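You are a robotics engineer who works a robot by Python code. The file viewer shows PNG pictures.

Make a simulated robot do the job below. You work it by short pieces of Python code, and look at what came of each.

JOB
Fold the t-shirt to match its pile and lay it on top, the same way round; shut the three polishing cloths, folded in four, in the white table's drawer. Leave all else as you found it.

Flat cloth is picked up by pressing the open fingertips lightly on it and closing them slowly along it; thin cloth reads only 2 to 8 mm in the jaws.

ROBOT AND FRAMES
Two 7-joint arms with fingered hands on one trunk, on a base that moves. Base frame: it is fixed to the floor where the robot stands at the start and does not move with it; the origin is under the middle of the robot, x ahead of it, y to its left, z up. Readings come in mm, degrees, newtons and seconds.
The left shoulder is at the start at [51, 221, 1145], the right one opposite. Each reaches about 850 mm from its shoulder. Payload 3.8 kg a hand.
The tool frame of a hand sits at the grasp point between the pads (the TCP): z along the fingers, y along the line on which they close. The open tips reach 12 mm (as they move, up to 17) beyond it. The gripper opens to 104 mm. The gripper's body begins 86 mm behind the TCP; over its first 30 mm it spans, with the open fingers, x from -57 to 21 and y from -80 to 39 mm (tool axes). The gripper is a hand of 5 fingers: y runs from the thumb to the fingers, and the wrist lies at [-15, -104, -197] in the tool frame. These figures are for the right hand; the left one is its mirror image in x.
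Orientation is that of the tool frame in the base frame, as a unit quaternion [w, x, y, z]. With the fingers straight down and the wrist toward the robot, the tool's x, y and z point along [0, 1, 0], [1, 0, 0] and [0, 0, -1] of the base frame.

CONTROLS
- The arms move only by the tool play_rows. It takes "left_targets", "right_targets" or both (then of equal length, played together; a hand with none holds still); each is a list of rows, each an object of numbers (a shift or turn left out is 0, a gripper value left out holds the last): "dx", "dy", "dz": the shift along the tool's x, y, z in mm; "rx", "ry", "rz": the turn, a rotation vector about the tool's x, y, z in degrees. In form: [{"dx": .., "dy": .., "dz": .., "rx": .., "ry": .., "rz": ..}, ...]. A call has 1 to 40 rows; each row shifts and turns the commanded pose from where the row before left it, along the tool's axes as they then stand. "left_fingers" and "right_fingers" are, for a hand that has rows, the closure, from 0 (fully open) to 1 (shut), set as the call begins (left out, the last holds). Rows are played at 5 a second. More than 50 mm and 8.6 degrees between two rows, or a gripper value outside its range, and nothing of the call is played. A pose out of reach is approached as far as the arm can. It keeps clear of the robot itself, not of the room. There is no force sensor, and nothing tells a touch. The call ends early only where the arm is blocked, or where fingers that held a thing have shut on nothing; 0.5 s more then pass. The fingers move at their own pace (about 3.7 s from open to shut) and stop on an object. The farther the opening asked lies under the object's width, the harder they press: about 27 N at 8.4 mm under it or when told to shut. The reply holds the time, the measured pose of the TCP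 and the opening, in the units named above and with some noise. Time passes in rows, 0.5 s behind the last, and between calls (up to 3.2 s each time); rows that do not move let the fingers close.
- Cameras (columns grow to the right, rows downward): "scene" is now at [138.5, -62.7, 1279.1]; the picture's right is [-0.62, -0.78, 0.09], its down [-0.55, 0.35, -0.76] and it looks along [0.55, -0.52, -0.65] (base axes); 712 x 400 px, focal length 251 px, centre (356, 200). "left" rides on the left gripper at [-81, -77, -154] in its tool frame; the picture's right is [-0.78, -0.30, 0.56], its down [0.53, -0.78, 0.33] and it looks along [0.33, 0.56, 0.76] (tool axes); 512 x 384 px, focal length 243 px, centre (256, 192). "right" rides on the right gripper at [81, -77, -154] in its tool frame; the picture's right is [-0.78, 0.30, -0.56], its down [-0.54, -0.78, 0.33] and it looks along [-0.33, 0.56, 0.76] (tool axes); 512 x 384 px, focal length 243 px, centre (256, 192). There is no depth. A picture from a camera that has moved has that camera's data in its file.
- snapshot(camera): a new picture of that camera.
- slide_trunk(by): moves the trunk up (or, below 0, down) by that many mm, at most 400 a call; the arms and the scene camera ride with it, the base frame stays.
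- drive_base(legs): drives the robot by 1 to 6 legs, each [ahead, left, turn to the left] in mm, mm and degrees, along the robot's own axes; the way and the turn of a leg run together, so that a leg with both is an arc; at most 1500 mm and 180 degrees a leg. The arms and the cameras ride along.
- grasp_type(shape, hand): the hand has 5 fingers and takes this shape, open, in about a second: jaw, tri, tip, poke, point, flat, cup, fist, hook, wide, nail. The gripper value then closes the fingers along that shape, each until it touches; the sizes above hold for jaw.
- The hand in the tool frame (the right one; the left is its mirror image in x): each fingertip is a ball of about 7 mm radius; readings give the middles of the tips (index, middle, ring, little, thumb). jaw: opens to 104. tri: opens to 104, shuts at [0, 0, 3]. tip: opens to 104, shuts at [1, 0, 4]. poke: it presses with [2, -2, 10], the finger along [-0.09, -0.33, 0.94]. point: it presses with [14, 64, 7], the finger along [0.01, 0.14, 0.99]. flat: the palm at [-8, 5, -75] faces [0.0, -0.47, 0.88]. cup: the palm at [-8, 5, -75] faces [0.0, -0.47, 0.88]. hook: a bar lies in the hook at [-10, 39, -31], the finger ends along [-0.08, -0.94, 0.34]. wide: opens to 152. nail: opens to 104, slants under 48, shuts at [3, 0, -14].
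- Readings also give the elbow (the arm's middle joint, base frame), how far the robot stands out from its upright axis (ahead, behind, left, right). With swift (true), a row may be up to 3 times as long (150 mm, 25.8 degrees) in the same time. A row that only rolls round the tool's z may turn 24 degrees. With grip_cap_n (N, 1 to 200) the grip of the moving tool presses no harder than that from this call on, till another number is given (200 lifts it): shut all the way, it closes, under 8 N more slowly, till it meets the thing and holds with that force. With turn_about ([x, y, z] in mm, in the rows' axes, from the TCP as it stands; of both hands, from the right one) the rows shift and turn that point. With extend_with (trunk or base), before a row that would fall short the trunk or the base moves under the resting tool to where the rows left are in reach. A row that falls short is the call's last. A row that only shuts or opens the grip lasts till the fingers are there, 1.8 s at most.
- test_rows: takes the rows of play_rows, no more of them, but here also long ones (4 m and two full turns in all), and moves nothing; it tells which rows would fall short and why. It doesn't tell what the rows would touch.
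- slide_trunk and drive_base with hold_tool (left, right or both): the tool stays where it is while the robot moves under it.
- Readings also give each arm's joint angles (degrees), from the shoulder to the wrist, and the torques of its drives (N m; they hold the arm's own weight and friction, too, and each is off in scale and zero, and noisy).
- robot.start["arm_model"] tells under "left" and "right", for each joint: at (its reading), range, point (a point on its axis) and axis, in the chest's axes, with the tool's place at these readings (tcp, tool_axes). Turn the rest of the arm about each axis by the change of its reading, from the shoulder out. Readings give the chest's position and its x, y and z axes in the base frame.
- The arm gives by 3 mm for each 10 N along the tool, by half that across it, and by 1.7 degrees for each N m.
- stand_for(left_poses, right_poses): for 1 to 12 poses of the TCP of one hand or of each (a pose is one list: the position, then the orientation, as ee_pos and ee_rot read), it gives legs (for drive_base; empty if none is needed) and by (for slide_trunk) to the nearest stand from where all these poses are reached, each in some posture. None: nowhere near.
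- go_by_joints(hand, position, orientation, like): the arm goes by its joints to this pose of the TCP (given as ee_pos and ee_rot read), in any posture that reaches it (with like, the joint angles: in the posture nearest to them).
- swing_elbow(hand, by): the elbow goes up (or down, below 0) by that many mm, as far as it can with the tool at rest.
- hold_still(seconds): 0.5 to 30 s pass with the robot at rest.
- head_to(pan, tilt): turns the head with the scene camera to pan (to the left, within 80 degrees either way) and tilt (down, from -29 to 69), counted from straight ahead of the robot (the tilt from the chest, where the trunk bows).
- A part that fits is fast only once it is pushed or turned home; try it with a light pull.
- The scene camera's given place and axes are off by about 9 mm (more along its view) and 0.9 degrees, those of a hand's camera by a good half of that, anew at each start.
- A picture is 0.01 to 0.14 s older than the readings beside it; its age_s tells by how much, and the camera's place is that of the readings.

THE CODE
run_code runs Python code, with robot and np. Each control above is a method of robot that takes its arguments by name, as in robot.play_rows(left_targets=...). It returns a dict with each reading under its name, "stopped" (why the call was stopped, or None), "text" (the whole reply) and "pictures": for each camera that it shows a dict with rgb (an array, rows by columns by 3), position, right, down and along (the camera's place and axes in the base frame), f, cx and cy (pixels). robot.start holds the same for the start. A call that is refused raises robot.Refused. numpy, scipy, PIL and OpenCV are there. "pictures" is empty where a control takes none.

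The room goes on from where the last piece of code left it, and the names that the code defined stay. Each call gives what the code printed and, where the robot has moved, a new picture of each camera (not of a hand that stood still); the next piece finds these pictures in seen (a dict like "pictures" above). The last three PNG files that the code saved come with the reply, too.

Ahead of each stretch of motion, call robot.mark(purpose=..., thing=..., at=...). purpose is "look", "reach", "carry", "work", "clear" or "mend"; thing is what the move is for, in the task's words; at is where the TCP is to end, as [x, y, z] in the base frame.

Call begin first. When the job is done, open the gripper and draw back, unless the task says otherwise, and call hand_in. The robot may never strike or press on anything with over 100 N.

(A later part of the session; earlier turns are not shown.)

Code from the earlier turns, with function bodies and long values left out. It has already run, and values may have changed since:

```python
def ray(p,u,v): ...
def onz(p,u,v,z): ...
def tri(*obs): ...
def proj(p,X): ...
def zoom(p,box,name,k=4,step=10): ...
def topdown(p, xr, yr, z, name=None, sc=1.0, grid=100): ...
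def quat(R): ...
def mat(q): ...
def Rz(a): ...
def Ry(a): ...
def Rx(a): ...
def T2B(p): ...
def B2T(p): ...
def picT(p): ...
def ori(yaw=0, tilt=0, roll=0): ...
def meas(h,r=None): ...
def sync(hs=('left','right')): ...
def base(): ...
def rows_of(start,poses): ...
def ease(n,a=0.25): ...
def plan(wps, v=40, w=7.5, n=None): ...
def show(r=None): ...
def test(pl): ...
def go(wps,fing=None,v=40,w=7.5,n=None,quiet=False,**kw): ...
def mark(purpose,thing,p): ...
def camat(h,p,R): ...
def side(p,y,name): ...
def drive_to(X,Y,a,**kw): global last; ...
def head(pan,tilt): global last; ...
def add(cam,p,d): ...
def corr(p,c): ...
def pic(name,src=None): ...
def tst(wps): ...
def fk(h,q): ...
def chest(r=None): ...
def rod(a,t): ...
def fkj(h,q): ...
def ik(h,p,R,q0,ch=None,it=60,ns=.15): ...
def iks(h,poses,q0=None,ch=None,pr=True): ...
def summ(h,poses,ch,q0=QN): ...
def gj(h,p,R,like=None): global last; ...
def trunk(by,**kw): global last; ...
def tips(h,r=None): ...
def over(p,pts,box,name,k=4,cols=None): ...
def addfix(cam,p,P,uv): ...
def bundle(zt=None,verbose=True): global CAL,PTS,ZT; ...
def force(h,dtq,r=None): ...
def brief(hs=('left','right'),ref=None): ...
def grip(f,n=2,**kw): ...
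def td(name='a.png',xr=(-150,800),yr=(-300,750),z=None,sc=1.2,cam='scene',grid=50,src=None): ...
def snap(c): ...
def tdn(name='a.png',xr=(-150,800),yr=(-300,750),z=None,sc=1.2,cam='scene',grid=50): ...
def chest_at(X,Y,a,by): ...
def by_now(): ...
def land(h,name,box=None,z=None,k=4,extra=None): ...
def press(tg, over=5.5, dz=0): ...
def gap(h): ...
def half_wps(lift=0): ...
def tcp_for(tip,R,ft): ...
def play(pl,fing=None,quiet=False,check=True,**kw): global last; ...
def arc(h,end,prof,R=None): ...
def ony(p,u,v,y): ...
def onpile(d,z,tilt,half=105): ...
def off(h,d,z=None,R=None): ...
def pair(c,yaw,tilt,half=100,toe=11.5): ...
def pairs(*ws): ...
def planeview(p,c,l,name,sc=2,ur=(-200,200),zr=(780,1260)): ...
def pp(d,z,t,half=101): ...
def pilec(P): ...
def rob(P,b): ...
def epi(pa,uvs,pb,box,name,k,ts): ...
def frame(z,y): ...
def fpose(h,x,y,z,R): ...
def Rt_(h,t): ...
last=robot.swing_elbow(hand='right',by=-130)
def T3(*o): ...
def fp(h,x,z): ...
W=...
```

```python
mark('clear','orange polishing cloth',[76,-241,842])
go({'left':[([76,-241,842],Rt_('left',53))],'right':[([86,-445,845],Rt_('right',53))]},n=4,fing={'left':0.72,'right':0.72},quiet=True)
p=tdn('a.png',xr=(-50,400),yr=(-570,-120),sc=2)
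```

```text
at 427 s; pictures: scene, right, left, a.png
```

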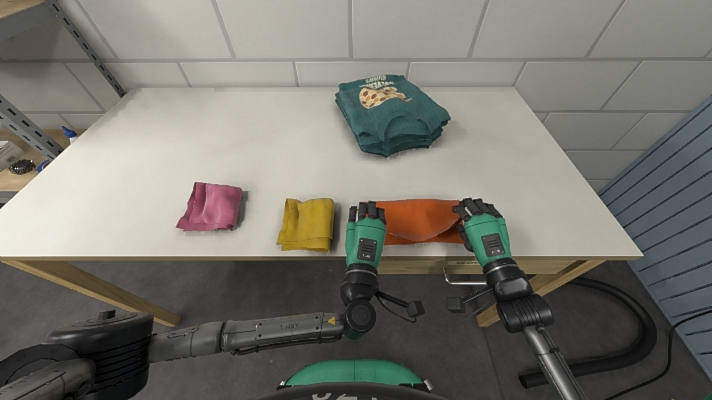

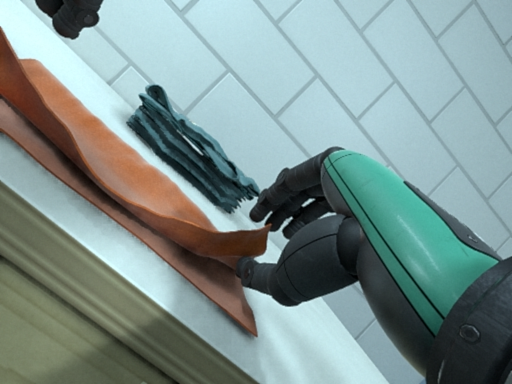

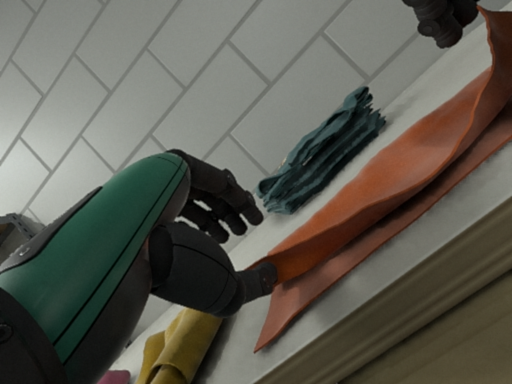

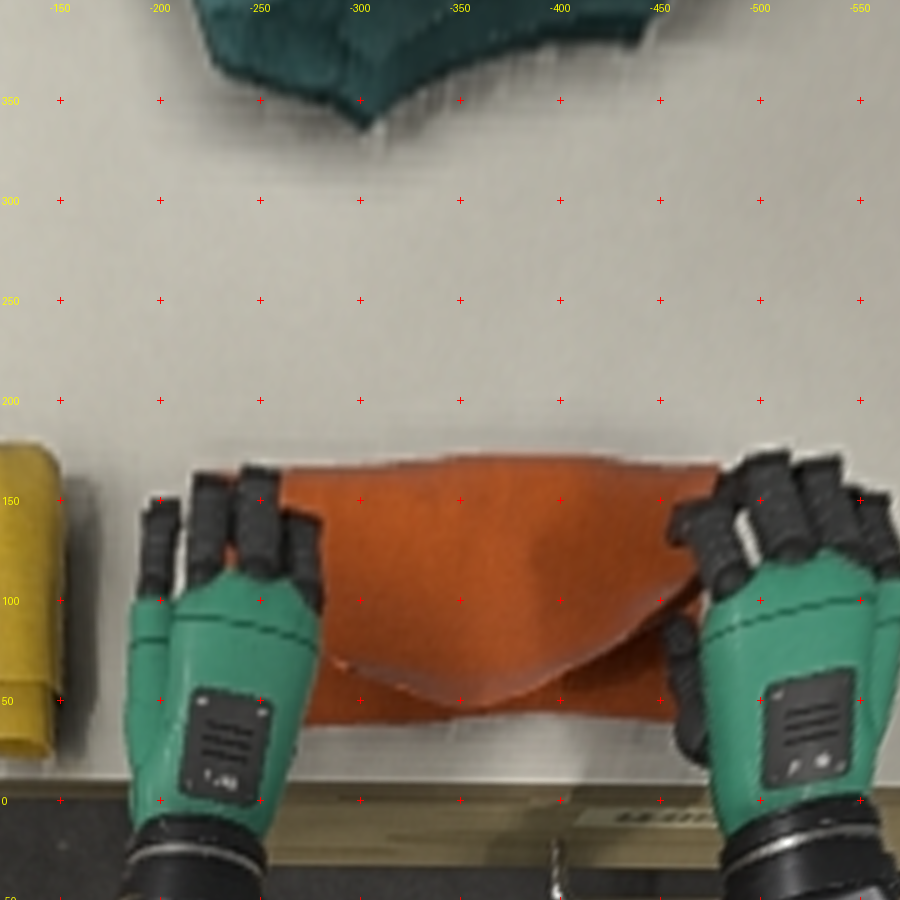

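```python
mark('clear','orange polishing cloth',[-5,-241,842])
W={'left':[([42,-241,838],Rt_('left',34)),([-4,-241,836],Rt_('left',18))],'right':[([50,-445,841],Rt_('right',34)),([3,-446,839],Rt_('right',18))]}
go(W,v=14,quiet=True);brief(['left','right'])
p=tdn('a.png',xr=(-50,400),yr=(-570,-120),sc=2)
```

```text
l [  -3.6 -241.   835.8] err [ 0.4  0.  -0.2] w 29.9 tq [7.46, -2.42, 4.57, 6.72, -1.12, 0.37, -0.04] tipz [3.7, 3.2, -0.2, -12.0, 3.1] 
r [   1.8 -445.2  839.3] err [-1.2  0.8  0.3] w 27.9 tq [2.09, 4.69, 3.53, 6.65, -0.27, 0.86, -0.04] tipz [4.5, 4.5, -0.5, -11.9, 3.0]
at 429 s; pictures: scene, right, left, a.png
```

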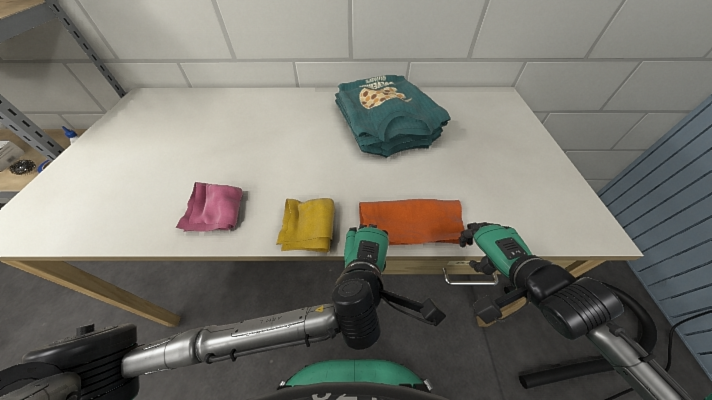

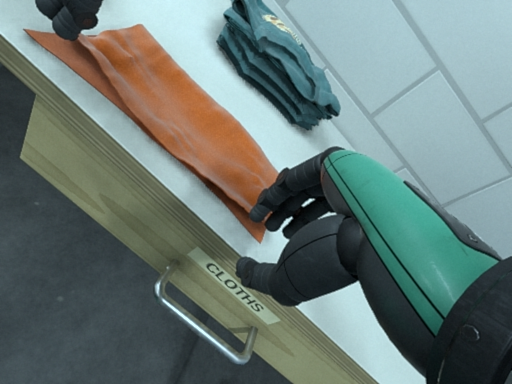

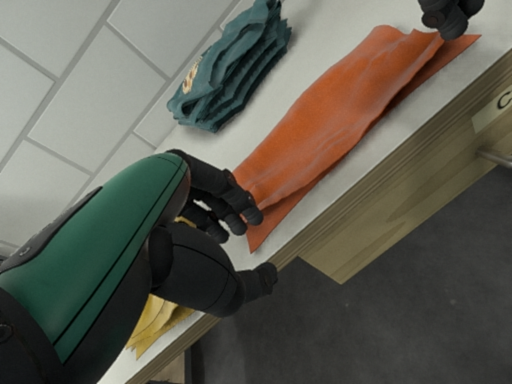

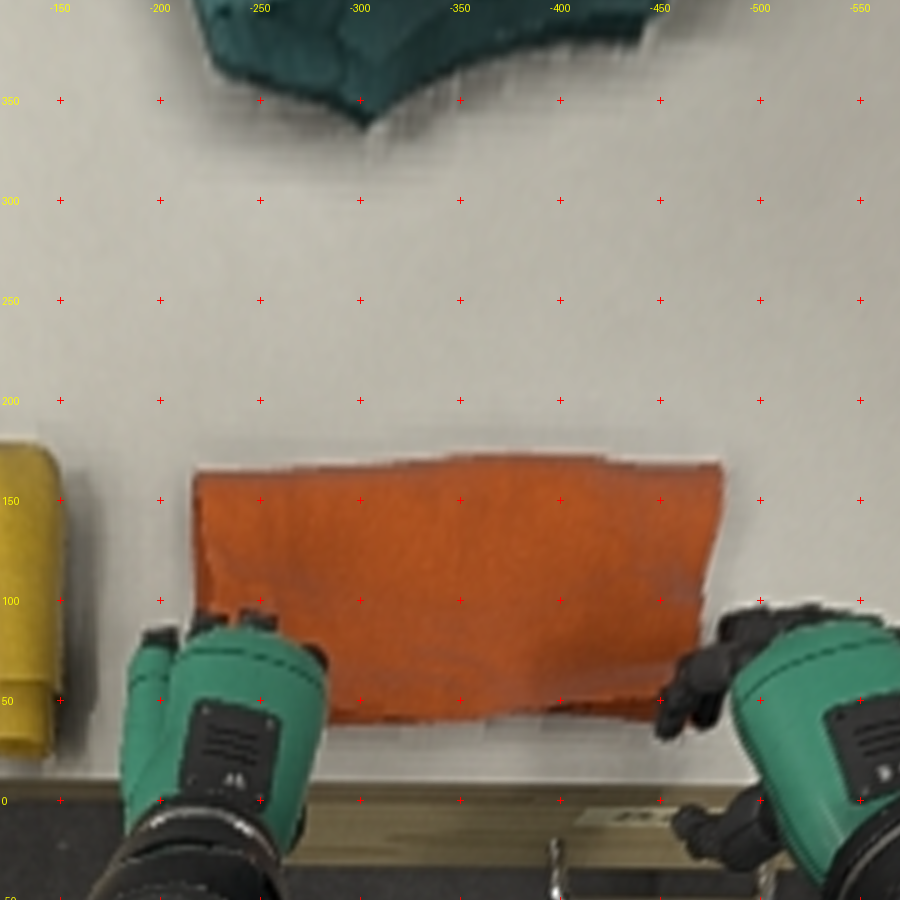

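```python
pr_=snap('right');p=snap('scene');pl_=snap('left')
zoom(pr_,(130,230,310,384),'a.png',5);zoom(p,(360,245,520,300),'b.png',7)
```

```text
at 429 s; pictures: a.png, b.png
```

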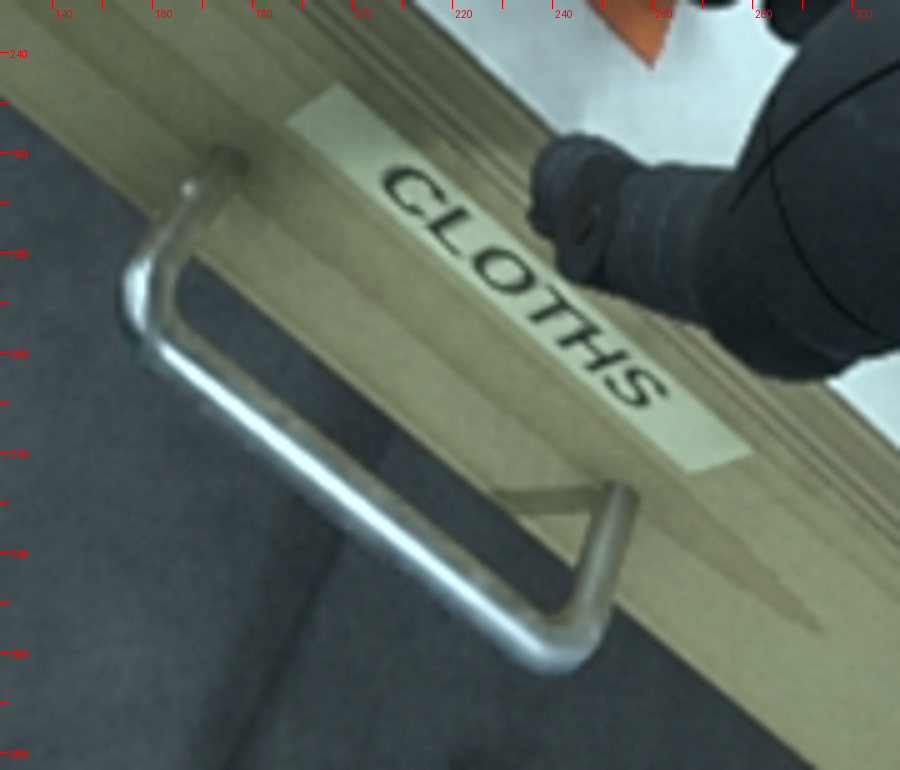

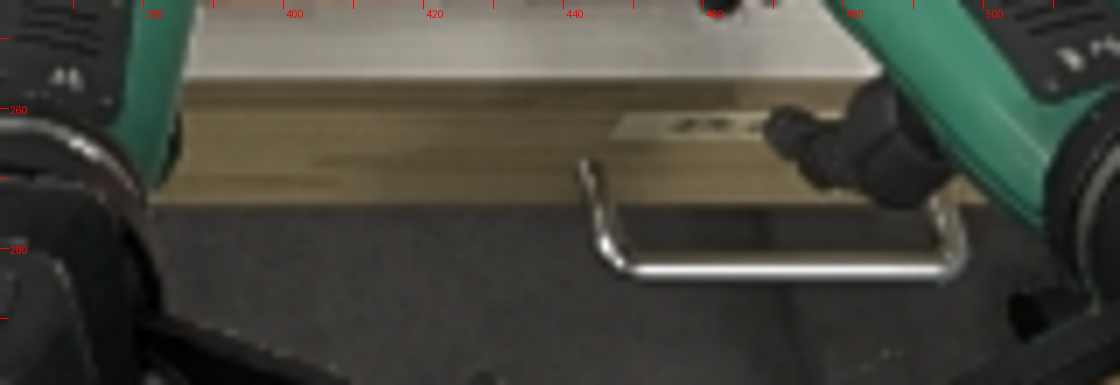

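```python
print('left root',tri((pr_,175.5,262),(p,441.3,268),(pl_,479,153)))
print('left root',tri((pr_,175.5,262),(p,441.3,268)))
print('left bend',tri((pr_,158.5,293),(p,445.5,281)))
print('right bend',tri((pr_,241,359),(p,494.5,282)))
print('front bottom-left',tri((pr_,20,158),(pl_,341,284)))
def PP(l): return [(np.array(a,float),b) for a,b in l]
for st in ((-320,30,-50,68),(-320,30,-50,-40),(-320,30,-50,-110),(-300,0,-60,-40),(-300,0,-70,-40),(-300,-20,-80,-40),(-340,-10,-35,-40)):
    ch=chest_at(*st);print(st,ch[0].round())
    print('  R',summ('right',PP([([-21,-487,800],ori(0,30)),([-21,-487,718],ori(0,30)),([-160,-487,718],ori(0,30)),([-300,-487,718],ori(0,30))]),ch,[20,40,-20,90,30,-60,30]))
    print('  L',summ('left',PP([([95,-335,812],ori(-90,0)),([-130,-520,880],ori(-90,0)),([-130,-620,730],ori(-90,10)),([-130,-380,730],ori(-90,10)),([95,-135,812],ori(-90,0)),([145,105,812],ori(-90,0))]),ch,[50,30,-50,80,60,-60,0]))
```

```text
left root (array([  11.8, -424. ,  726.3]), [3.1, 2.9, 4.5])
left root (array([  15.8, -424.1,  723.1]), [1.9, 1.9])
left bend (array([ -11.2, -432.7,  705.4]), [1.3, 1.3])
right bend (array([ -22.4, -540.7,  726.2]), [1.6, 1.6])
front bottom-left (array([   8.7, -249.2,  700.1]), [3.1, 3.1])
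(-320, 30, -50, 68) [-323.   37. 1220.]
  R e0 m53 j4=71 j6=-31 | e0 m38 j4=50 j6=-40 | e0 m48 j4=70 j6=-50 | e0 m50 j4=75 j6=-65
  L e0 m56 j4=86 j6=-52 | e0 m13 j4=53 j6=-54 | e230 m0 j4=2 j6=-16 | e0 m24 j4=84 j6=-44 | e0 m24 j4=120 j6=-50 | e0 m24 j4=120 j6=-77
(-320, 30, -50, -40) [-299.    9. 1107.]
  R e0 m45 j4=99 j6=-34 | e0 m56 j4=88 j6=-32 | e0 m43 j4=101 j6=-40 | e0 m41 j4=103 j6=-62
  L e0 m38 j4=106 j6=-66 | e0 m19 j4=72 j6=-67 | e1437 m0 j4=2 j6=-115 | e860 m0 j4=2 j6=-115 | e540 m0 j4=2 j6=-115 | e530 m0 j4=2 j6=-115
(-320, 30, -50, -110) [-281.  -13. 1030.]
  R e0 m32 j4=112 j6=-43 | e0 m39 j4=105 j6=-36 | e0 m27 j4=117 j6=-37 | e0 m26 j4=118 j6=-67
  L e0 m29 j4=115 j6=-74 | e0 m21 j4=78 j6=-72 | e0 m5 j4=46 j6=-44 | e0 m24 j4=120 j6=-69 | e24 m0 j4=144 j6=-49 | e22 m0 j4=140 j6=-64
(-300, 0, -60, -40) [-283.  -25. 1107.]
  R e0 m46 j4=98 j6=-37 | e0 m52 j4=87 j6=-33 | e0 m42 j4=102 j6=-39 | e0 m39 j4=105 j6=-57
  L e0 m21 j4=123 j6=-62 | e0 m35 j4=93 j6=-77 | e0 m21 j4=58 j6=-44 | e0 m22 j4=122 j6=-66 | e64 m0 j4=144 j6=-20 | e0 m1 j4=135 j6=51
(-300, 0, -70, -40) [-288.  -27. 1107.]
  R e0 m44 j4=88 j6=-40 | e0 m40 j4=76 j6=-36 | e0 m50 j4=94 j6=-44 | e0 m45 j4=99 j6=-57
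  L e0 m13 j4=131 j6=-49 | e0 m33 j4=104 j6=-82 | e0 m37 j4=73 j6=-51 | e0 m15 j4=129 j6=-69 | e106 m0 j4=144 j6=-4 | e0 m9 j4=131 j6=65
(-300, -20, -80, -40) [-293.  -49. 1107.]
  R e0 m34 j4=81 j6=-40 | e0 m30 j4=69 j6=-35 | e0 m50 j4=89 j6=-43 | e0 m48 j4=96 j6=-56
  L e0 m4 j4=140 j6=-24 | e0 m26 j4=118 j6=-86 | e0 m53 j4=91 j6=-57 | e0 m6 j4=138 j6=-71 | e63 m0 j4=144 j6=5 | e0 m23 j4=121 j6=81
(-340, -10, -35, -40) [-315.  -25. 1107.]
  R e0 m29 j4=115 j6=-16 | e0 m40 j4=104 j6=-4 | e0 m29 j4=115 j6=24 | e0 m30 j4=114 j6=53
  L e0 m48 j4=96 j6=-66 | e0 m7 j4=67 j6=-61 | e213 m0 j4=21 j6=-31 | e0 m37 j4=105 j6=-52 | e0 m16 j4=128 j6=-45 | e0 m18 j4=126 j6=-45
at 429 s; pictures: none, as the robot has not moved
```

```python
sync()
W={'left':[([-12,-241,858],Rt_('left',14)),([45,-310,898],ori(-50,4)),([90,-422,882],ori(-86,0)),([92,-437,848],ori(-90,0))],
   'right':[([-6,-450,862],Rt_('right',16)),([10,-545,905],ori(6,14)),([15,-630,915],ori(0,14)),([15,-640,915],ori(0,14))]}
_=iks('right',PP(W['right']));_=iks('left',PP(W['left']))
pl=plan(W,v=30);print(len(pl['left']))
mark('reach','orange polishing cloth',[92,-437,812])
play(pl,fing={'left':0.66})
p=tdn('a.png',xr=(-50,400),yr=(-570,-120),sc=2)
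land('left','b.png',z=ZT+6)
```

```text
r [  -6. -450.  862.] q [-39.  34.  10. 140.  19. -43.  11.] err 0 margin 4 elb [-470. -583. 1022.] wr [-156. -486. 1024.]
r [  10. -545.  905.] q [-31.  25.  30. 136.  44. -57.  -7.] err 0 margin 8 elb [-456. -556.  993.] wr [-137. -576. 1071.]
r [  15. -630.  915.] q [-24.  23.  40. 127.  51. -63. -15.] err 0 margin 17 elb [-431. -548.  976.] wr [-134. -645. 1081.]
r [  15. -640.  915.] q [-22.  22.  42. 126.  52. -65. -18.] err 0 margin 18 elb [-424. -544.  972.] wr [-134. -655. 1081.]
l [ -12. -241.  858.] q [ 17.  19. -66. 124. -24. -84.  55.] err 0 margin 20 elb [-258.   97.  942.] wr [-156. -205. 1025.]
l [  45. -310.  898.] q [ 46.  18. -65. 109.  31. -69.  24.] err 0 margin 35 elb [-132.   90. 1011.] wr [ -19. -210. 1087.]
l [  90. -422.  882.] q [ 68.  -6. -78.  61.  76. -55. -27.] err 0 margin 17 elb [ -69.  -33. 1097.] wr [  98. -317. 1079.]
l [  92. -437.  848.] q [ 67. -13. -80.  48.  83. -53. -39.] err 0 margin 10 elb [ -79.  -65. 1097.] wr [ 107. -333. 1045.]
16
t 433.2 stopped None base [-358.9 -194.6    0.3] chest [-368.6 -195.8 1220. ] bow 4.2 [-291.0, 165.0] out [520.0, 360.0, 350.0, 510.0]
left [  91.7 -437.3  847.1] err [-0.3 -0.3 -0.9] 0.4deg w 33.7 q [67.1, -12.7, -79.9, 48.0, 82.0, -53.1, -38.6] tq [15.05, -5.39, 6.79, 4.84, 0.28, 0.62, -0.11] elb [ -78.6  -65.7 1095. ]
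right [  15.6 -640.1  915.1] err [ 0.6 -0.1  0.1] 0.2deg w 27.9 q [-46.6, 44.9, 43.3, 126.0, 57.0, -42.1, 2.5] tq [1.35, 7.07, 6.59, 4.44, -0.12, 0.95, 0.01] elb [-462.5 -637.2 1079.3]
at 433 s; pictures: scene, right, left, a.png, b.png
```

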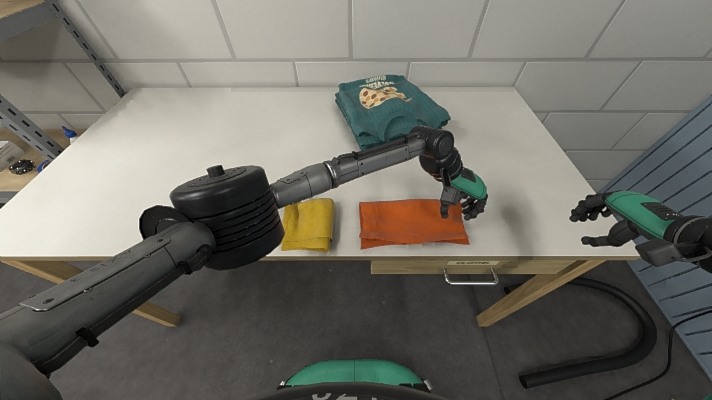

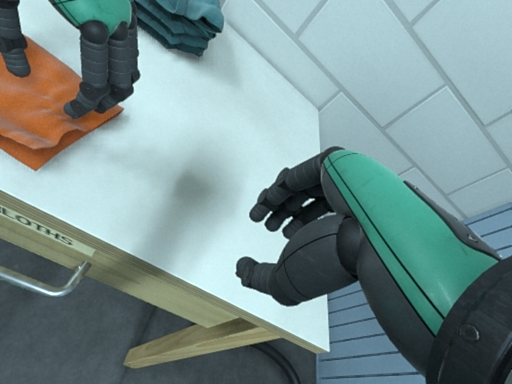

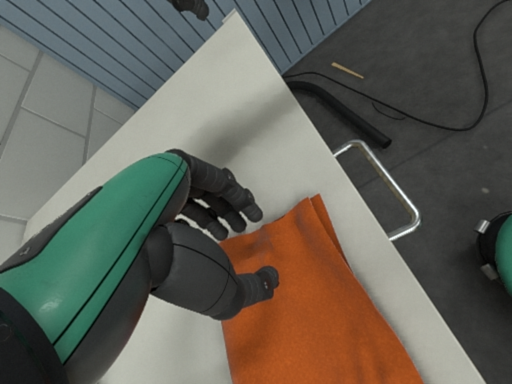

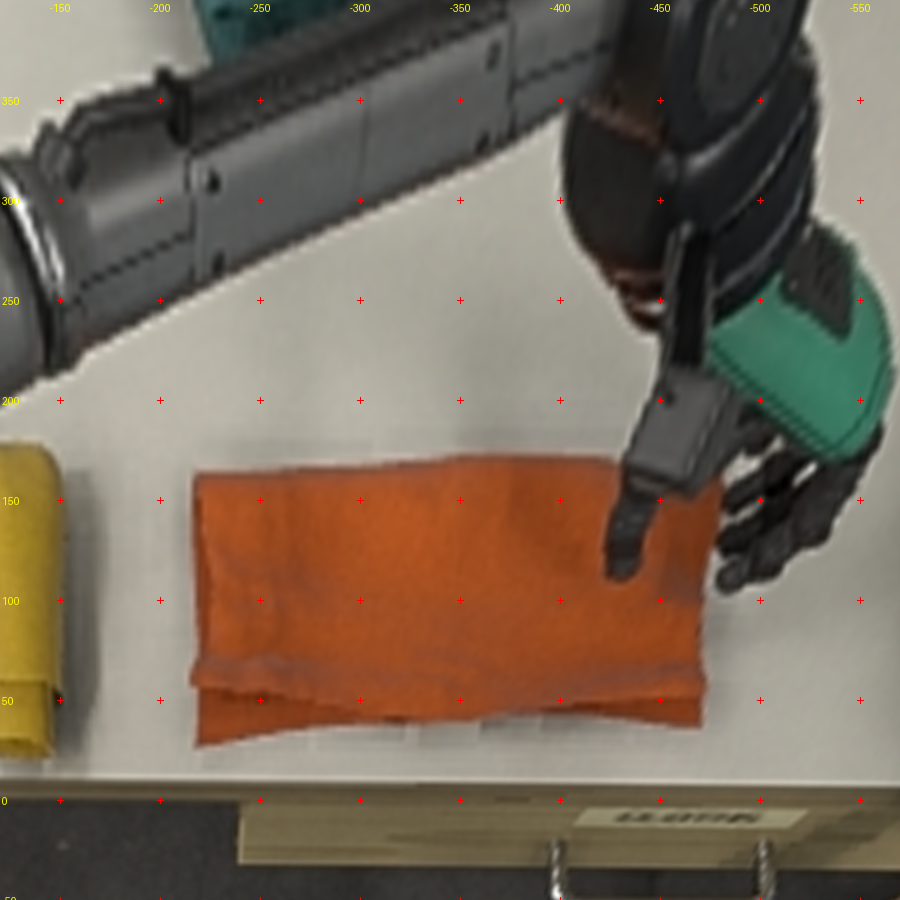

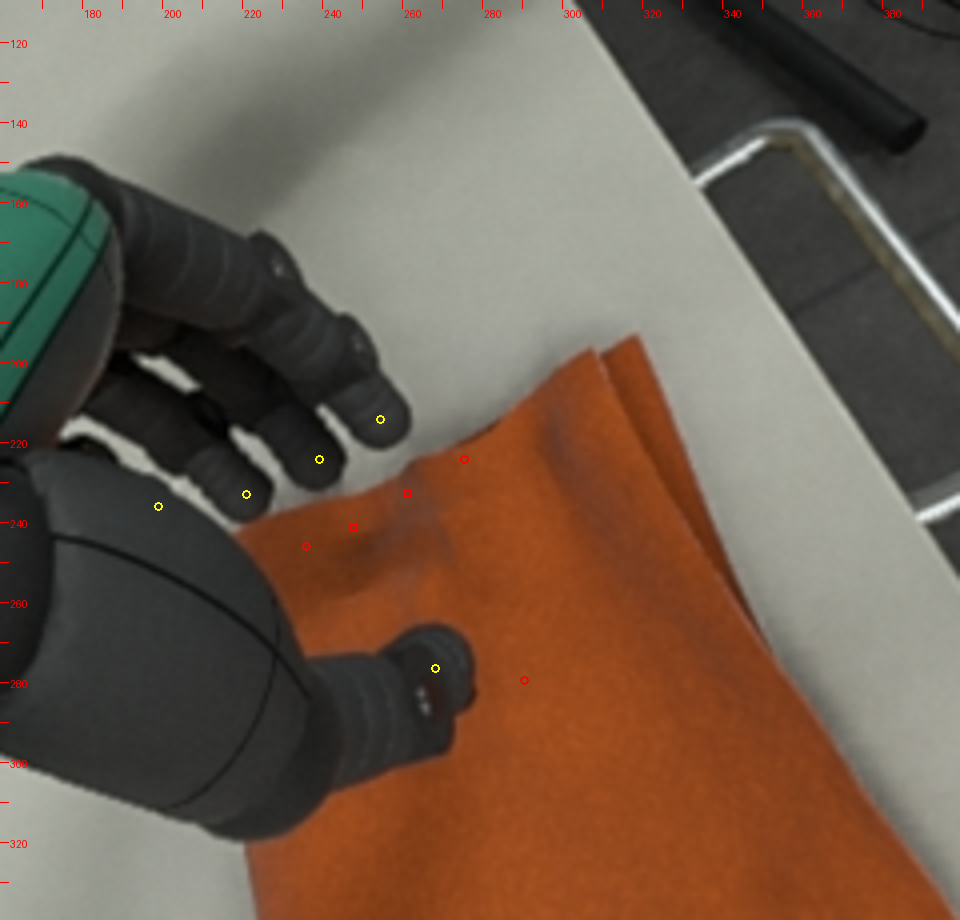

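```python
press({'left':(94,-432,ori(-90,0))},over=5,dz=1)
grip({'left':1.0},n=9,grip_cap_n=10)
print(gap('left'));brief(['left'])
mark('work','orange polishing cloth',[92,-258,848])
go({'left':[([94,-425,832],ori(-90,3)),([94,-390,880],ori(-91,17)),([93,-332,900],ori(-92,33))]},v=20,quiet=True)
p=tdn('a.png',xr=(-50,400),yr=(-570,-120),sc=2)
zoom(snap('left'),(160,110,460,384),'b.png',3)
```

```text
pressed by {'left': np.float64(6.0)} {'left': np.float64(813.5)}
([18.5, 19.9], 17.1)
l [  93.2 -433.   813.7] err [-0.8 -1.   5.3] w 0.0 tq [11.32, -3.6, 2.89, 0.65, -0.57, -0.01, -0.29] tipz [3.5, 4.4, -0.4, -11.9, 3.8]
at 440 s; pictures: scene, left, a.png, b.png
```

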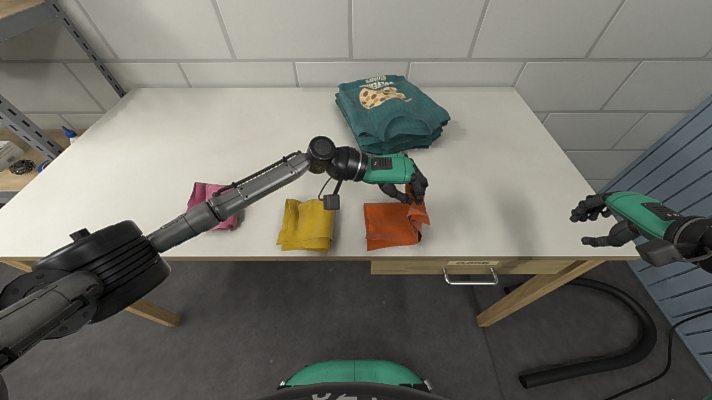

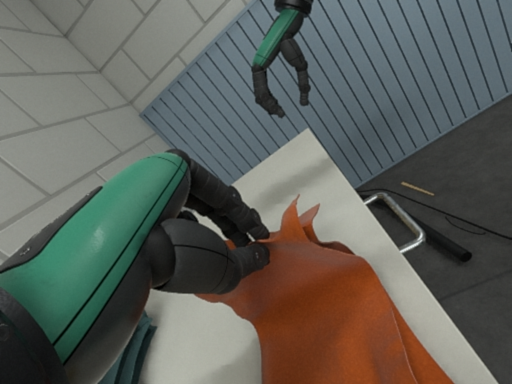

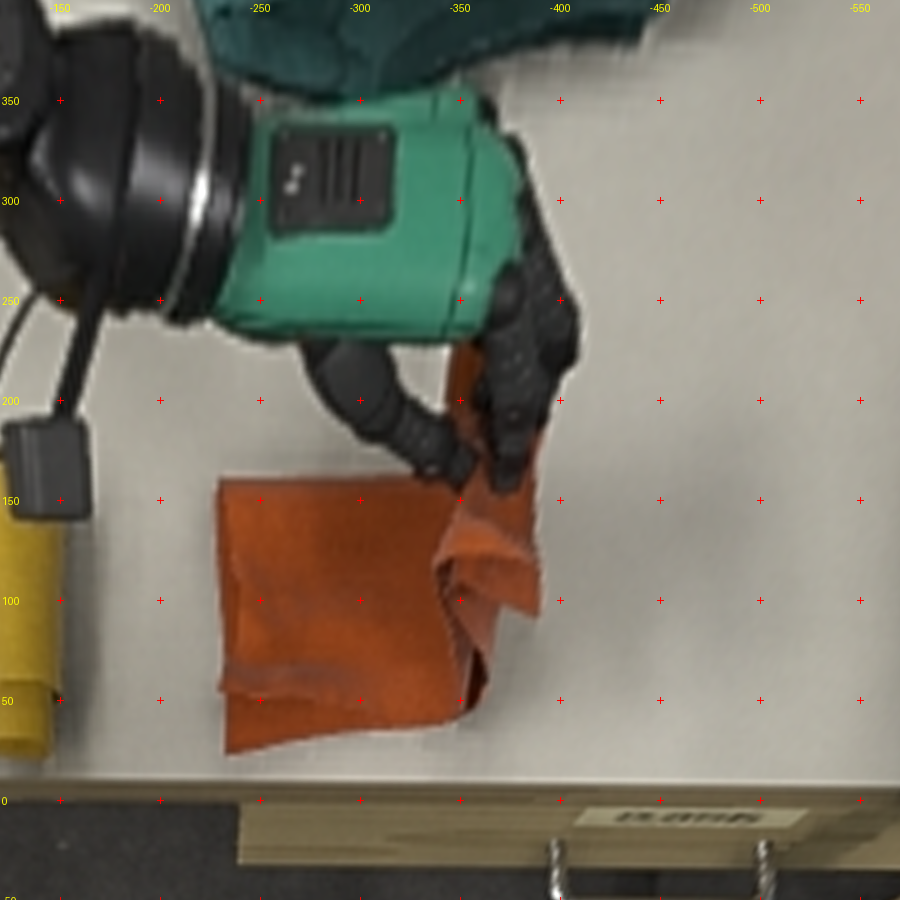

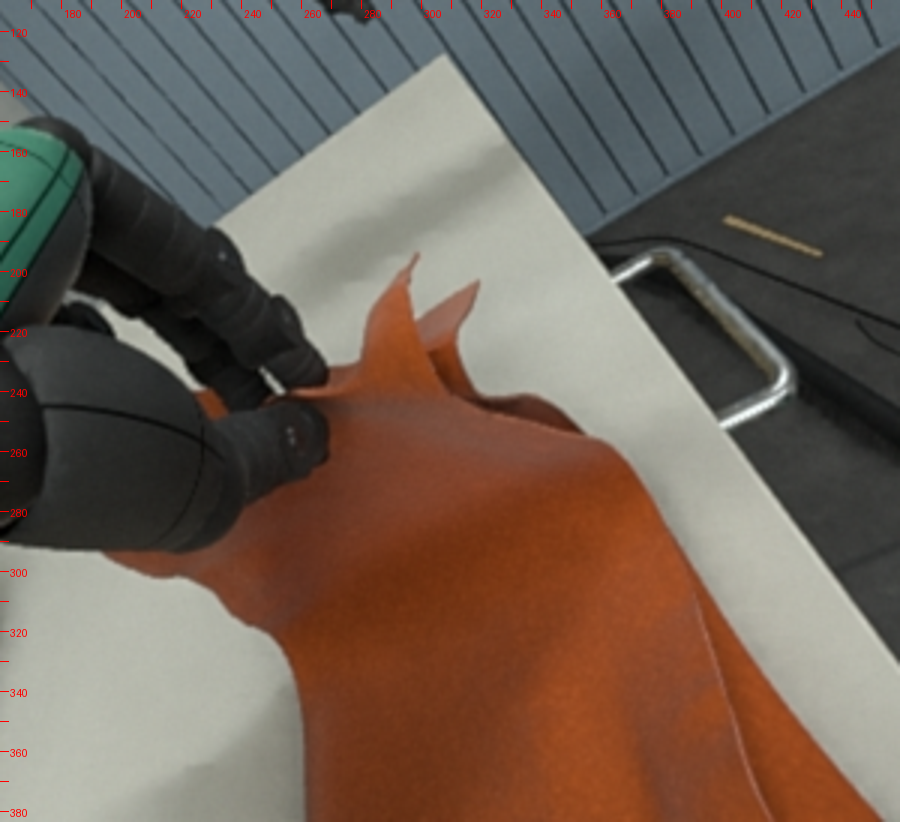

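```python
go({'left':[([91,-291,882],ori(-92,44)),([90,-265,850],ori(-91,52))]},v=18,quiet=True)
brief(['left'])
p=tdn('a.png',xr=(-50,300),yr=(-450,-100),sc=2.5)
zoom(snap('left'),(160,110,460,384),'b.png',3)
```

```text
l [  89.1 -264.7  849.5] err [-0.9  0.3 -0.5] w 0.0 tq [13.54, -1.59, 4.94, 6.65, 1.07, -0.28, -0.03] tipz [5.0, 4.1, -0.4, -11.9, 2.4]
at 442 s; pictures: scene, left, a.png, b.png
```

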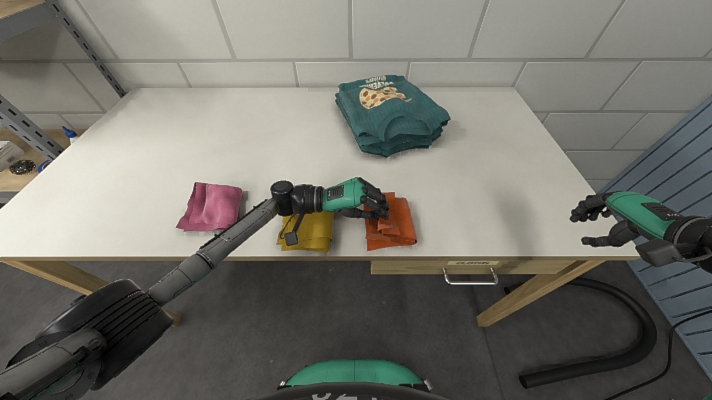

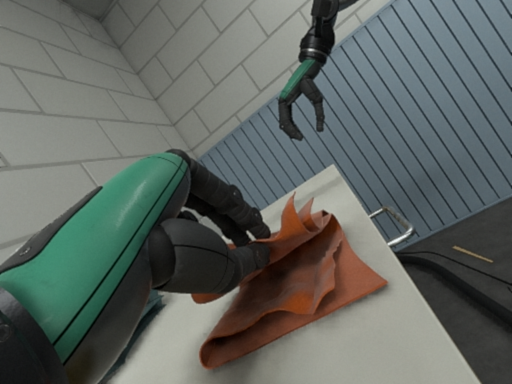

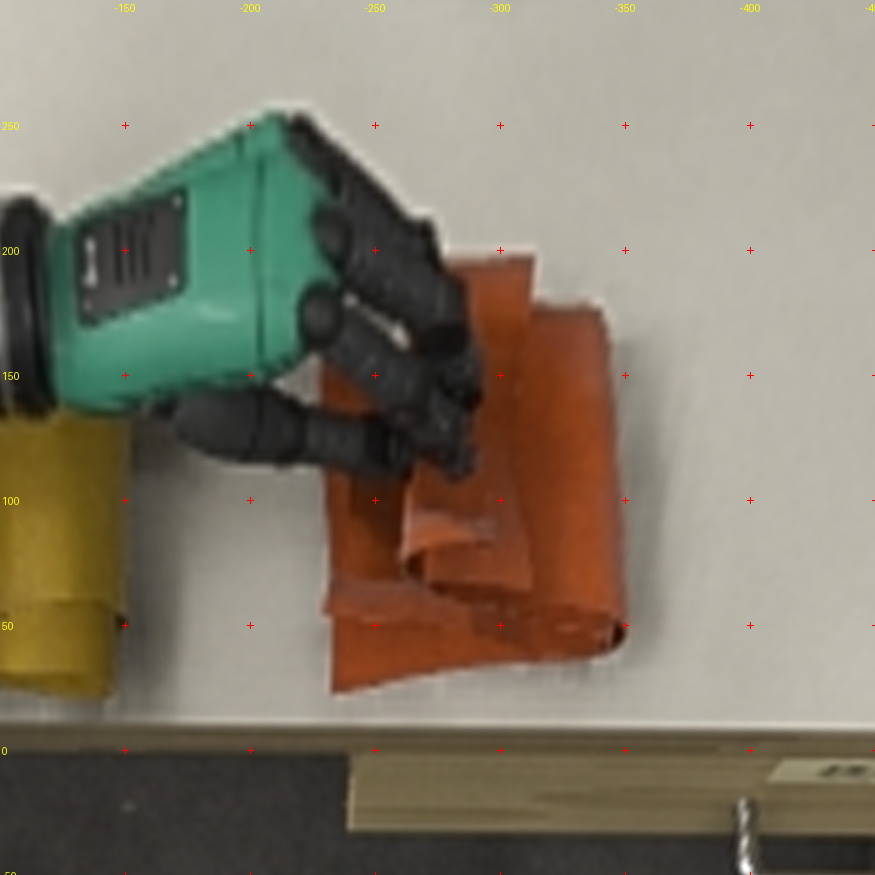

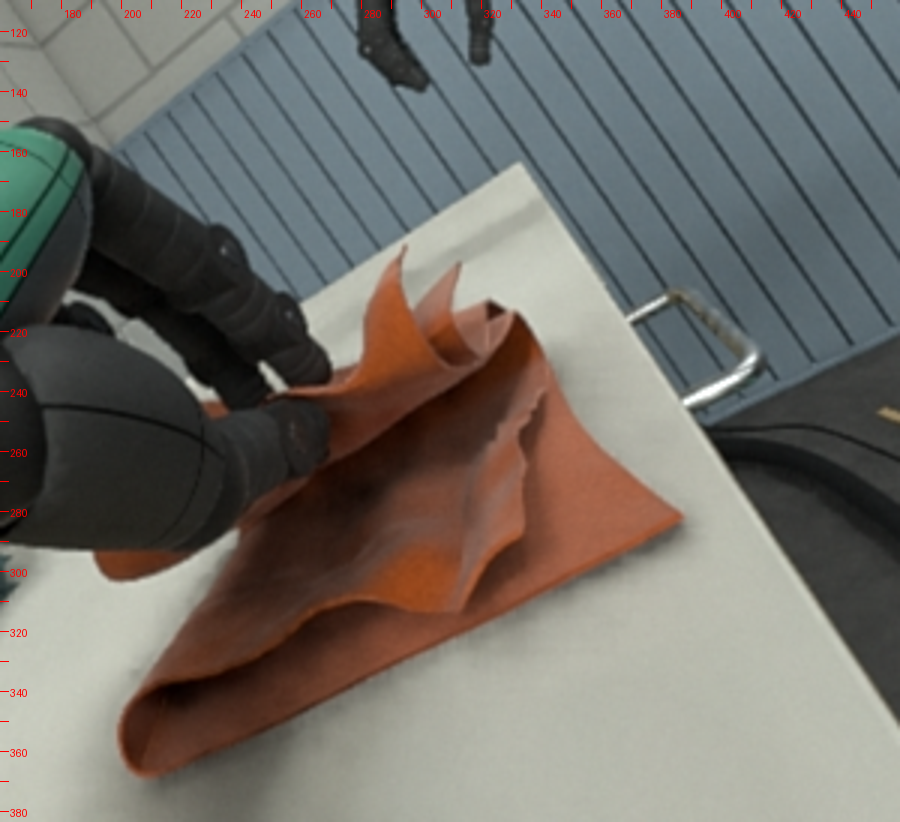

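```python
mark('clear','orange polishing cloth',[90,-266,852])
go({'left':[([90,-267,852],ori(-91,52))]},n=4,fing={'left':0.7},quiet=True)
p=tdn('a.png',xr=(-50,300),yr=(-450,-100),sc=2.5)
zoom(snap('left'),(160,110,460,384),'b.png',3)
```

```text
at 444 s; pictures: scene, left, a.png, b.png
```

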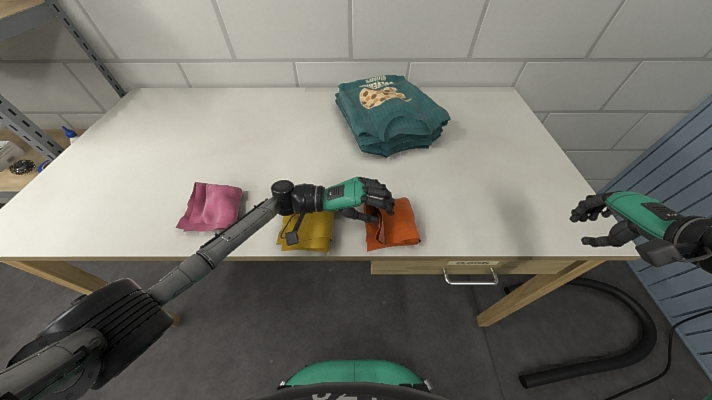

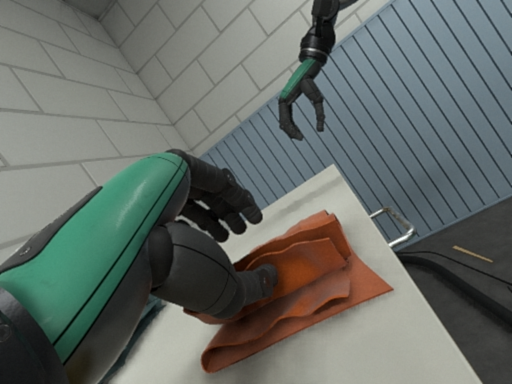

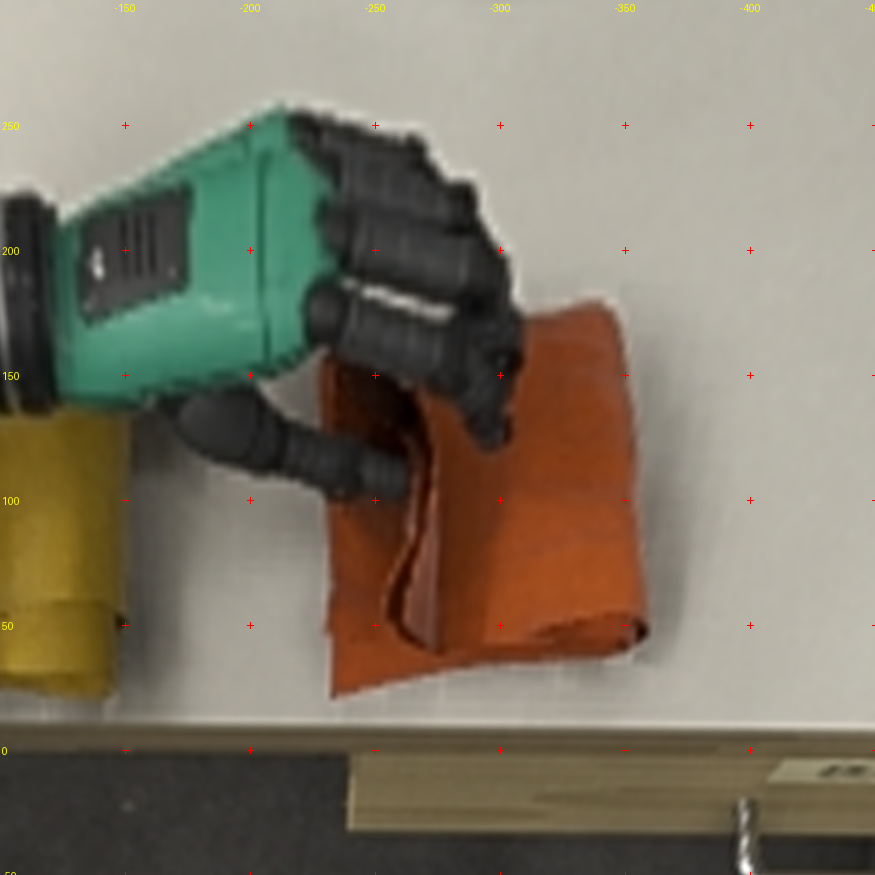

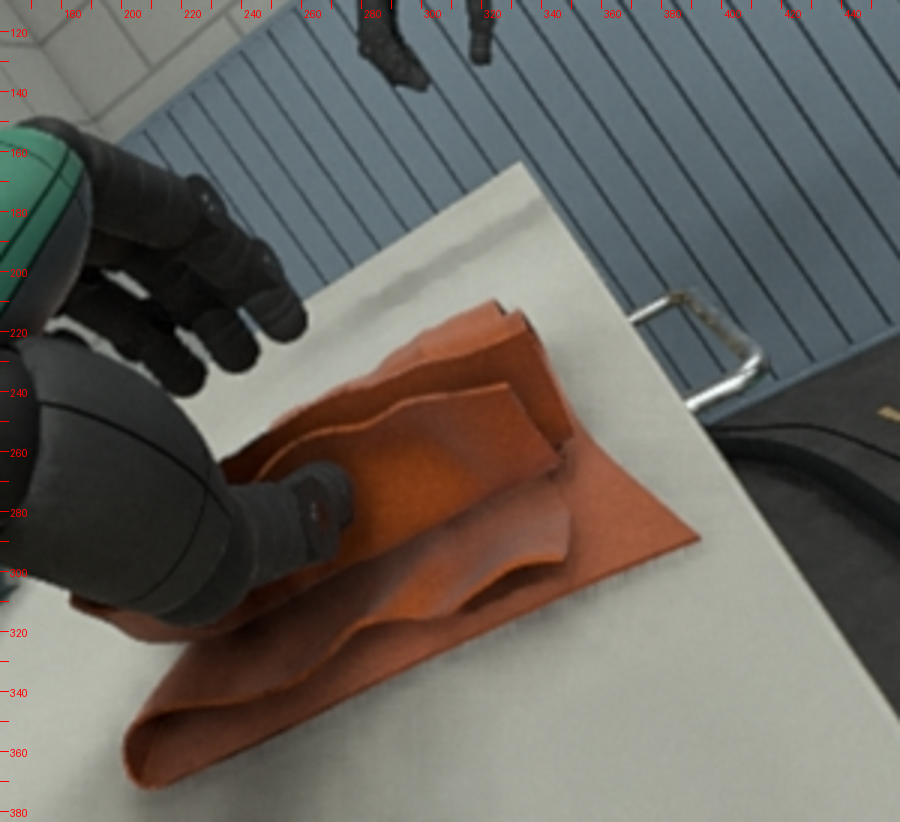

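```python
mark('clear','orange polishing cloth',[90,-185,890])
go({'left':[([90,-238,846],ori(-91,34)),([90,-200,846],ori(-91,18)),([90,-185,890],ori(-90,8))]},v=15,quiet=True)
brief(['left'])
p=tdn('a.png',xr=(-50,300),yr=(-450,0),sc=2.2)
zoom(snap('left'),(160,60,460,384),'b.png',3)
```

```text
l [  89.8 -184.9  889.9] err [-0.2  0.1 -0.1] w 31.3 tq [14.43, -0.31, 9.03, 3.68, 0.62, 0.44, -0.02] tipz [4.0, 4.0, 0.3, -12.5, 2.9]
at 447 s; pictures: scene, left, a.png, b.png
```

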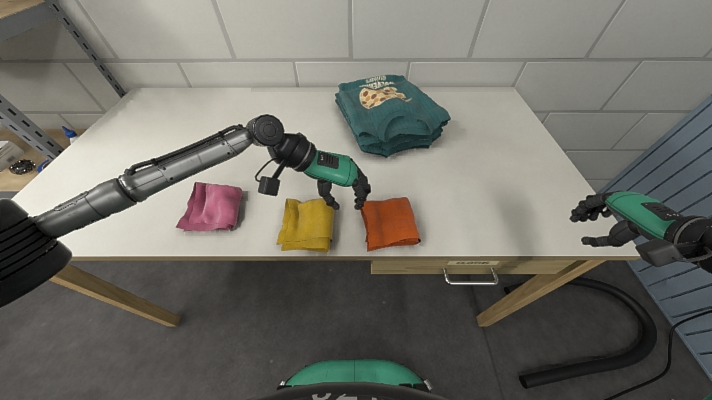

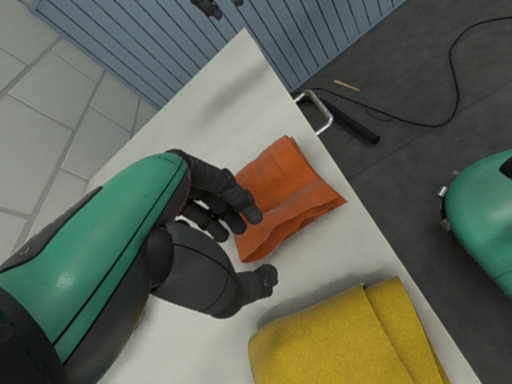

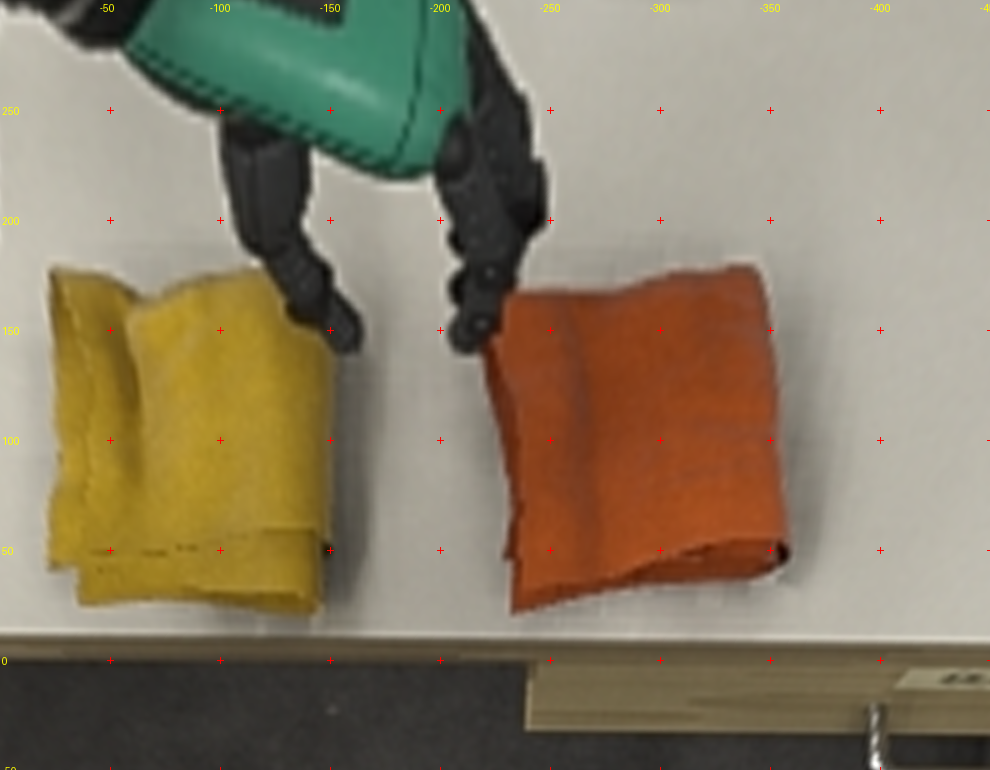

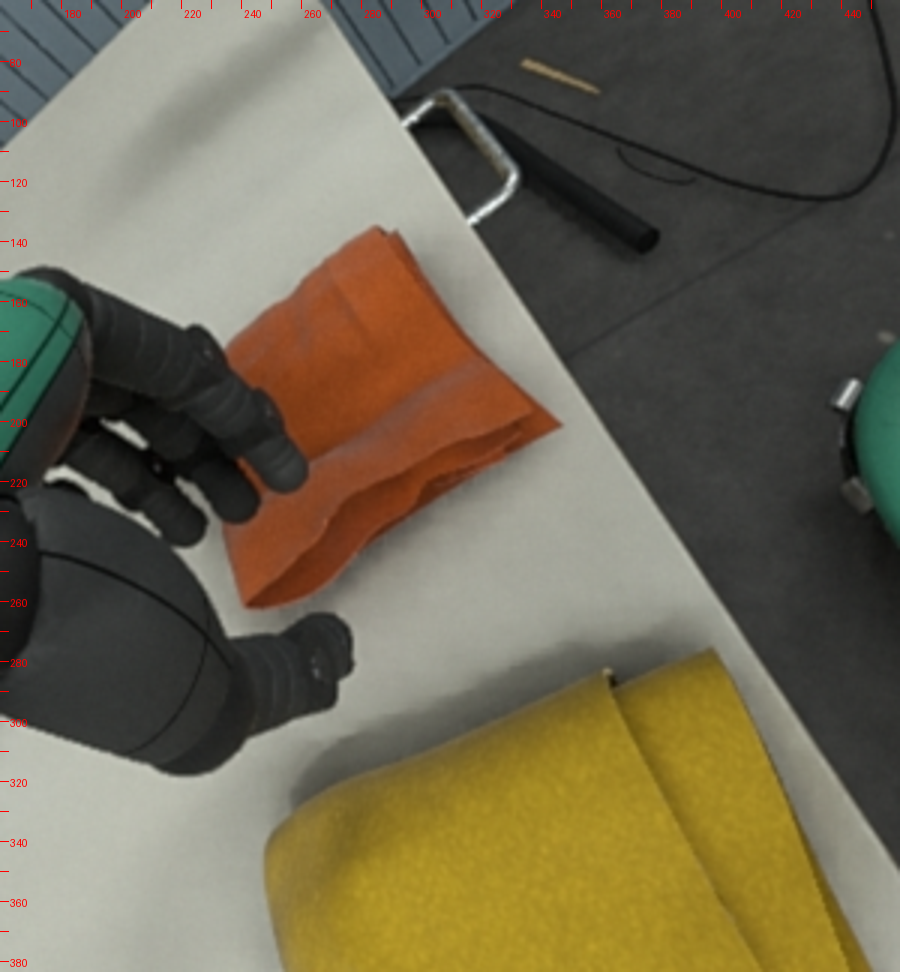

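```python
print(B2T([0,0,0]))
qL=last['left_joint angles'];qR=last['right_joint angles']
for st in ((-310,20,-60,68),(-310,20,-60,20),(-315,0,-55,68),(-320,0,-65,68)):
    ch=chest_at(*st);print(st,ch[0].round())
    for l in iks('right',PP([([-200,-520,860],ori(-20,25)),([-30,-487,780],ori(0,30)),([-20,-487,718],ori(0,30)),([-160,-487,718],ori(0,30)),([-320,-487,718],ori(0,30))]),qR,ch,False): print('   R',l[0].round(),'e%.0f m%.0f'%l[1:])
    for l in iks('left',PP([([95,-335,812],ori(-90,0)),([-130,-400,900],ori(-90,0)),([-130,-520,730],ori(-90,10)),([-130,-380,730],ori(-90,10)),([-20,-250,900],ori(-90,0)),([95,-135,812],ori(-90,0)),([145,105,812],ori(-90,0))]),qL,ch,False): print('   L',l[0].round(),'e%.0f m%.0f'%l[1:])
```

```text
[-695.   -0.    0.]
(-310, 20, -60, 68) [-312.   27. 1220.]
   R [ 19.  54. -34. 103.  73. -25. -24.] e0 m41
   R [ 35.  17. -37.  61.  97. -38. -78.] e0 m40
   R [ 38.   5. -28.  37. 101. -43. -99.] e0 m28
   R [ 18.  21. -18.  64.  98. -51. -93.] e0 m44
   R [   3.   29.    1.   70.  103.  -66. -100.] e0 m49
   L [ 49.  53. -68. 100.  50. -44.  20.] e0 m44
   L [ 59.  25. -74. 107.  33. -72.  47.] e0 m37
   L [ 51.   2. -78.  55.  15. -33.  46.] e0 m25
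   L [ 34.  25. -74.  94.  -0. -46.  53.] e0 m48
   L [ 44.  63. -64. 135.  38. -62.  43.] e0 m9
   L [ 27.  91. -66. 128.  34. -23.  38.] e0 m16
   L [  46.  122. -110.  123.   17.   17.   37.] e0 m21
(-310, 20, -60, 20) [-304.   14. 1171.]
   R [ 20.  59. -30. 112.  69. -28. -13.] e0 m32
   R [ 37.  25. -41.  76.  91. -36. -62.] e0 m48
   R [ 35.  15. -36.  61.  95. -38. -78.] e0 m38
   R [ 16.  29. -20.  80.  98. -47. -81.] e0 m52
   R [ -2.  34.   4.  85. 105. -64. -91.] e0 m51
   L [ 54.  58. -66. 109.  52. -49.  23.] e0 m35
   L [ 71.  27. -76. 113.  40. -77.  53.] e0 m31
   L [ 57.   9. -80.  71.  17. -43.  49.] e0 m32
   L [ 41.  29. -77. 105.   3. -54.  55.] e0 m39
   L [ 54.  67. -63. 142.  45. -67.  45.] e0 m2
   L [ 36. 100. -67. 137.  42. -24.  35.] e0 m7
   L [ 28. 131. -97. 129.  36.  26.  22.] e0 m15
(-315, 0, -55, 68) [-318.    7. 1220.]
   R [  6.  59. -25. 110.  64. -21. -13.] e0 m34
   R [ 29.  25. -39.  71.  97. -32. -71.] e0 m48
   R [ 29.  12. -29.  53.  99. -38. -91.] e0 m35
   R [  9.  24. -14.  74.  99. -47. -91.] e0 m47
   R [ -8.  28.   9.  78. 103. -64. -99.] e0 m51
   L [ 50.  50. -69.  98.  52. -44.  15.] e0 m46
   L [ 59.  23. -75. 108.  33. -72.  45.] e0 m36
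   L [ 50.   0. -79.  56.  16. -33.  43.] e0 m23
   L [ 34.  24. -76.  95.   1. -45.  50.] e0 m47
   L [ 46.  61. -65. 135.  39. -61.  39.] e0 m9
   L [ 30.  87. -66. 127.  44. -24.  25.] e0 m17
   L [ 20. 118. -88. 120.  39.  23.  20.] e0 m24
(-320, 0, -65, 68) [-321.    7. 1220.]
   R [ 23.  46. -38. 102.  67. -29. -22.] e0 m42
   R [ 38.  11. -44.  57.  98. -37. -78.] e0 m34
   R [  42.   -1.  -34.   30.  104.  -42. -103.] e0 m22
   R [ 22.  18. -26.  63.  99. -48. -93.] e0 m41
   R [  6.  28.  -7.  71. 103. -63. -99.] e0 m51
   L [ 43.  65. -65. 106.  49. -40.  24.] e0 m38
   L [ 55.  35. -71. 116.  31. -74.  50.] e0 m28
   L [ 46.  14. -74.  69.  10. -38.  50.] e0 m37
   L [ 29.  33. -70. 102.  -4. -47.  57.] e0 m42
   L [ 36.  76. -58. 142.  36. -56.  47.] e0 m2
   L [ 25. 101. -72. 131.  12. -15.  63.] e0 m13
   L [  58.  131. -123.  119.    3.   23.   45.] e0 m16
at 447 s; pictures: none, as the robot has not moved
```

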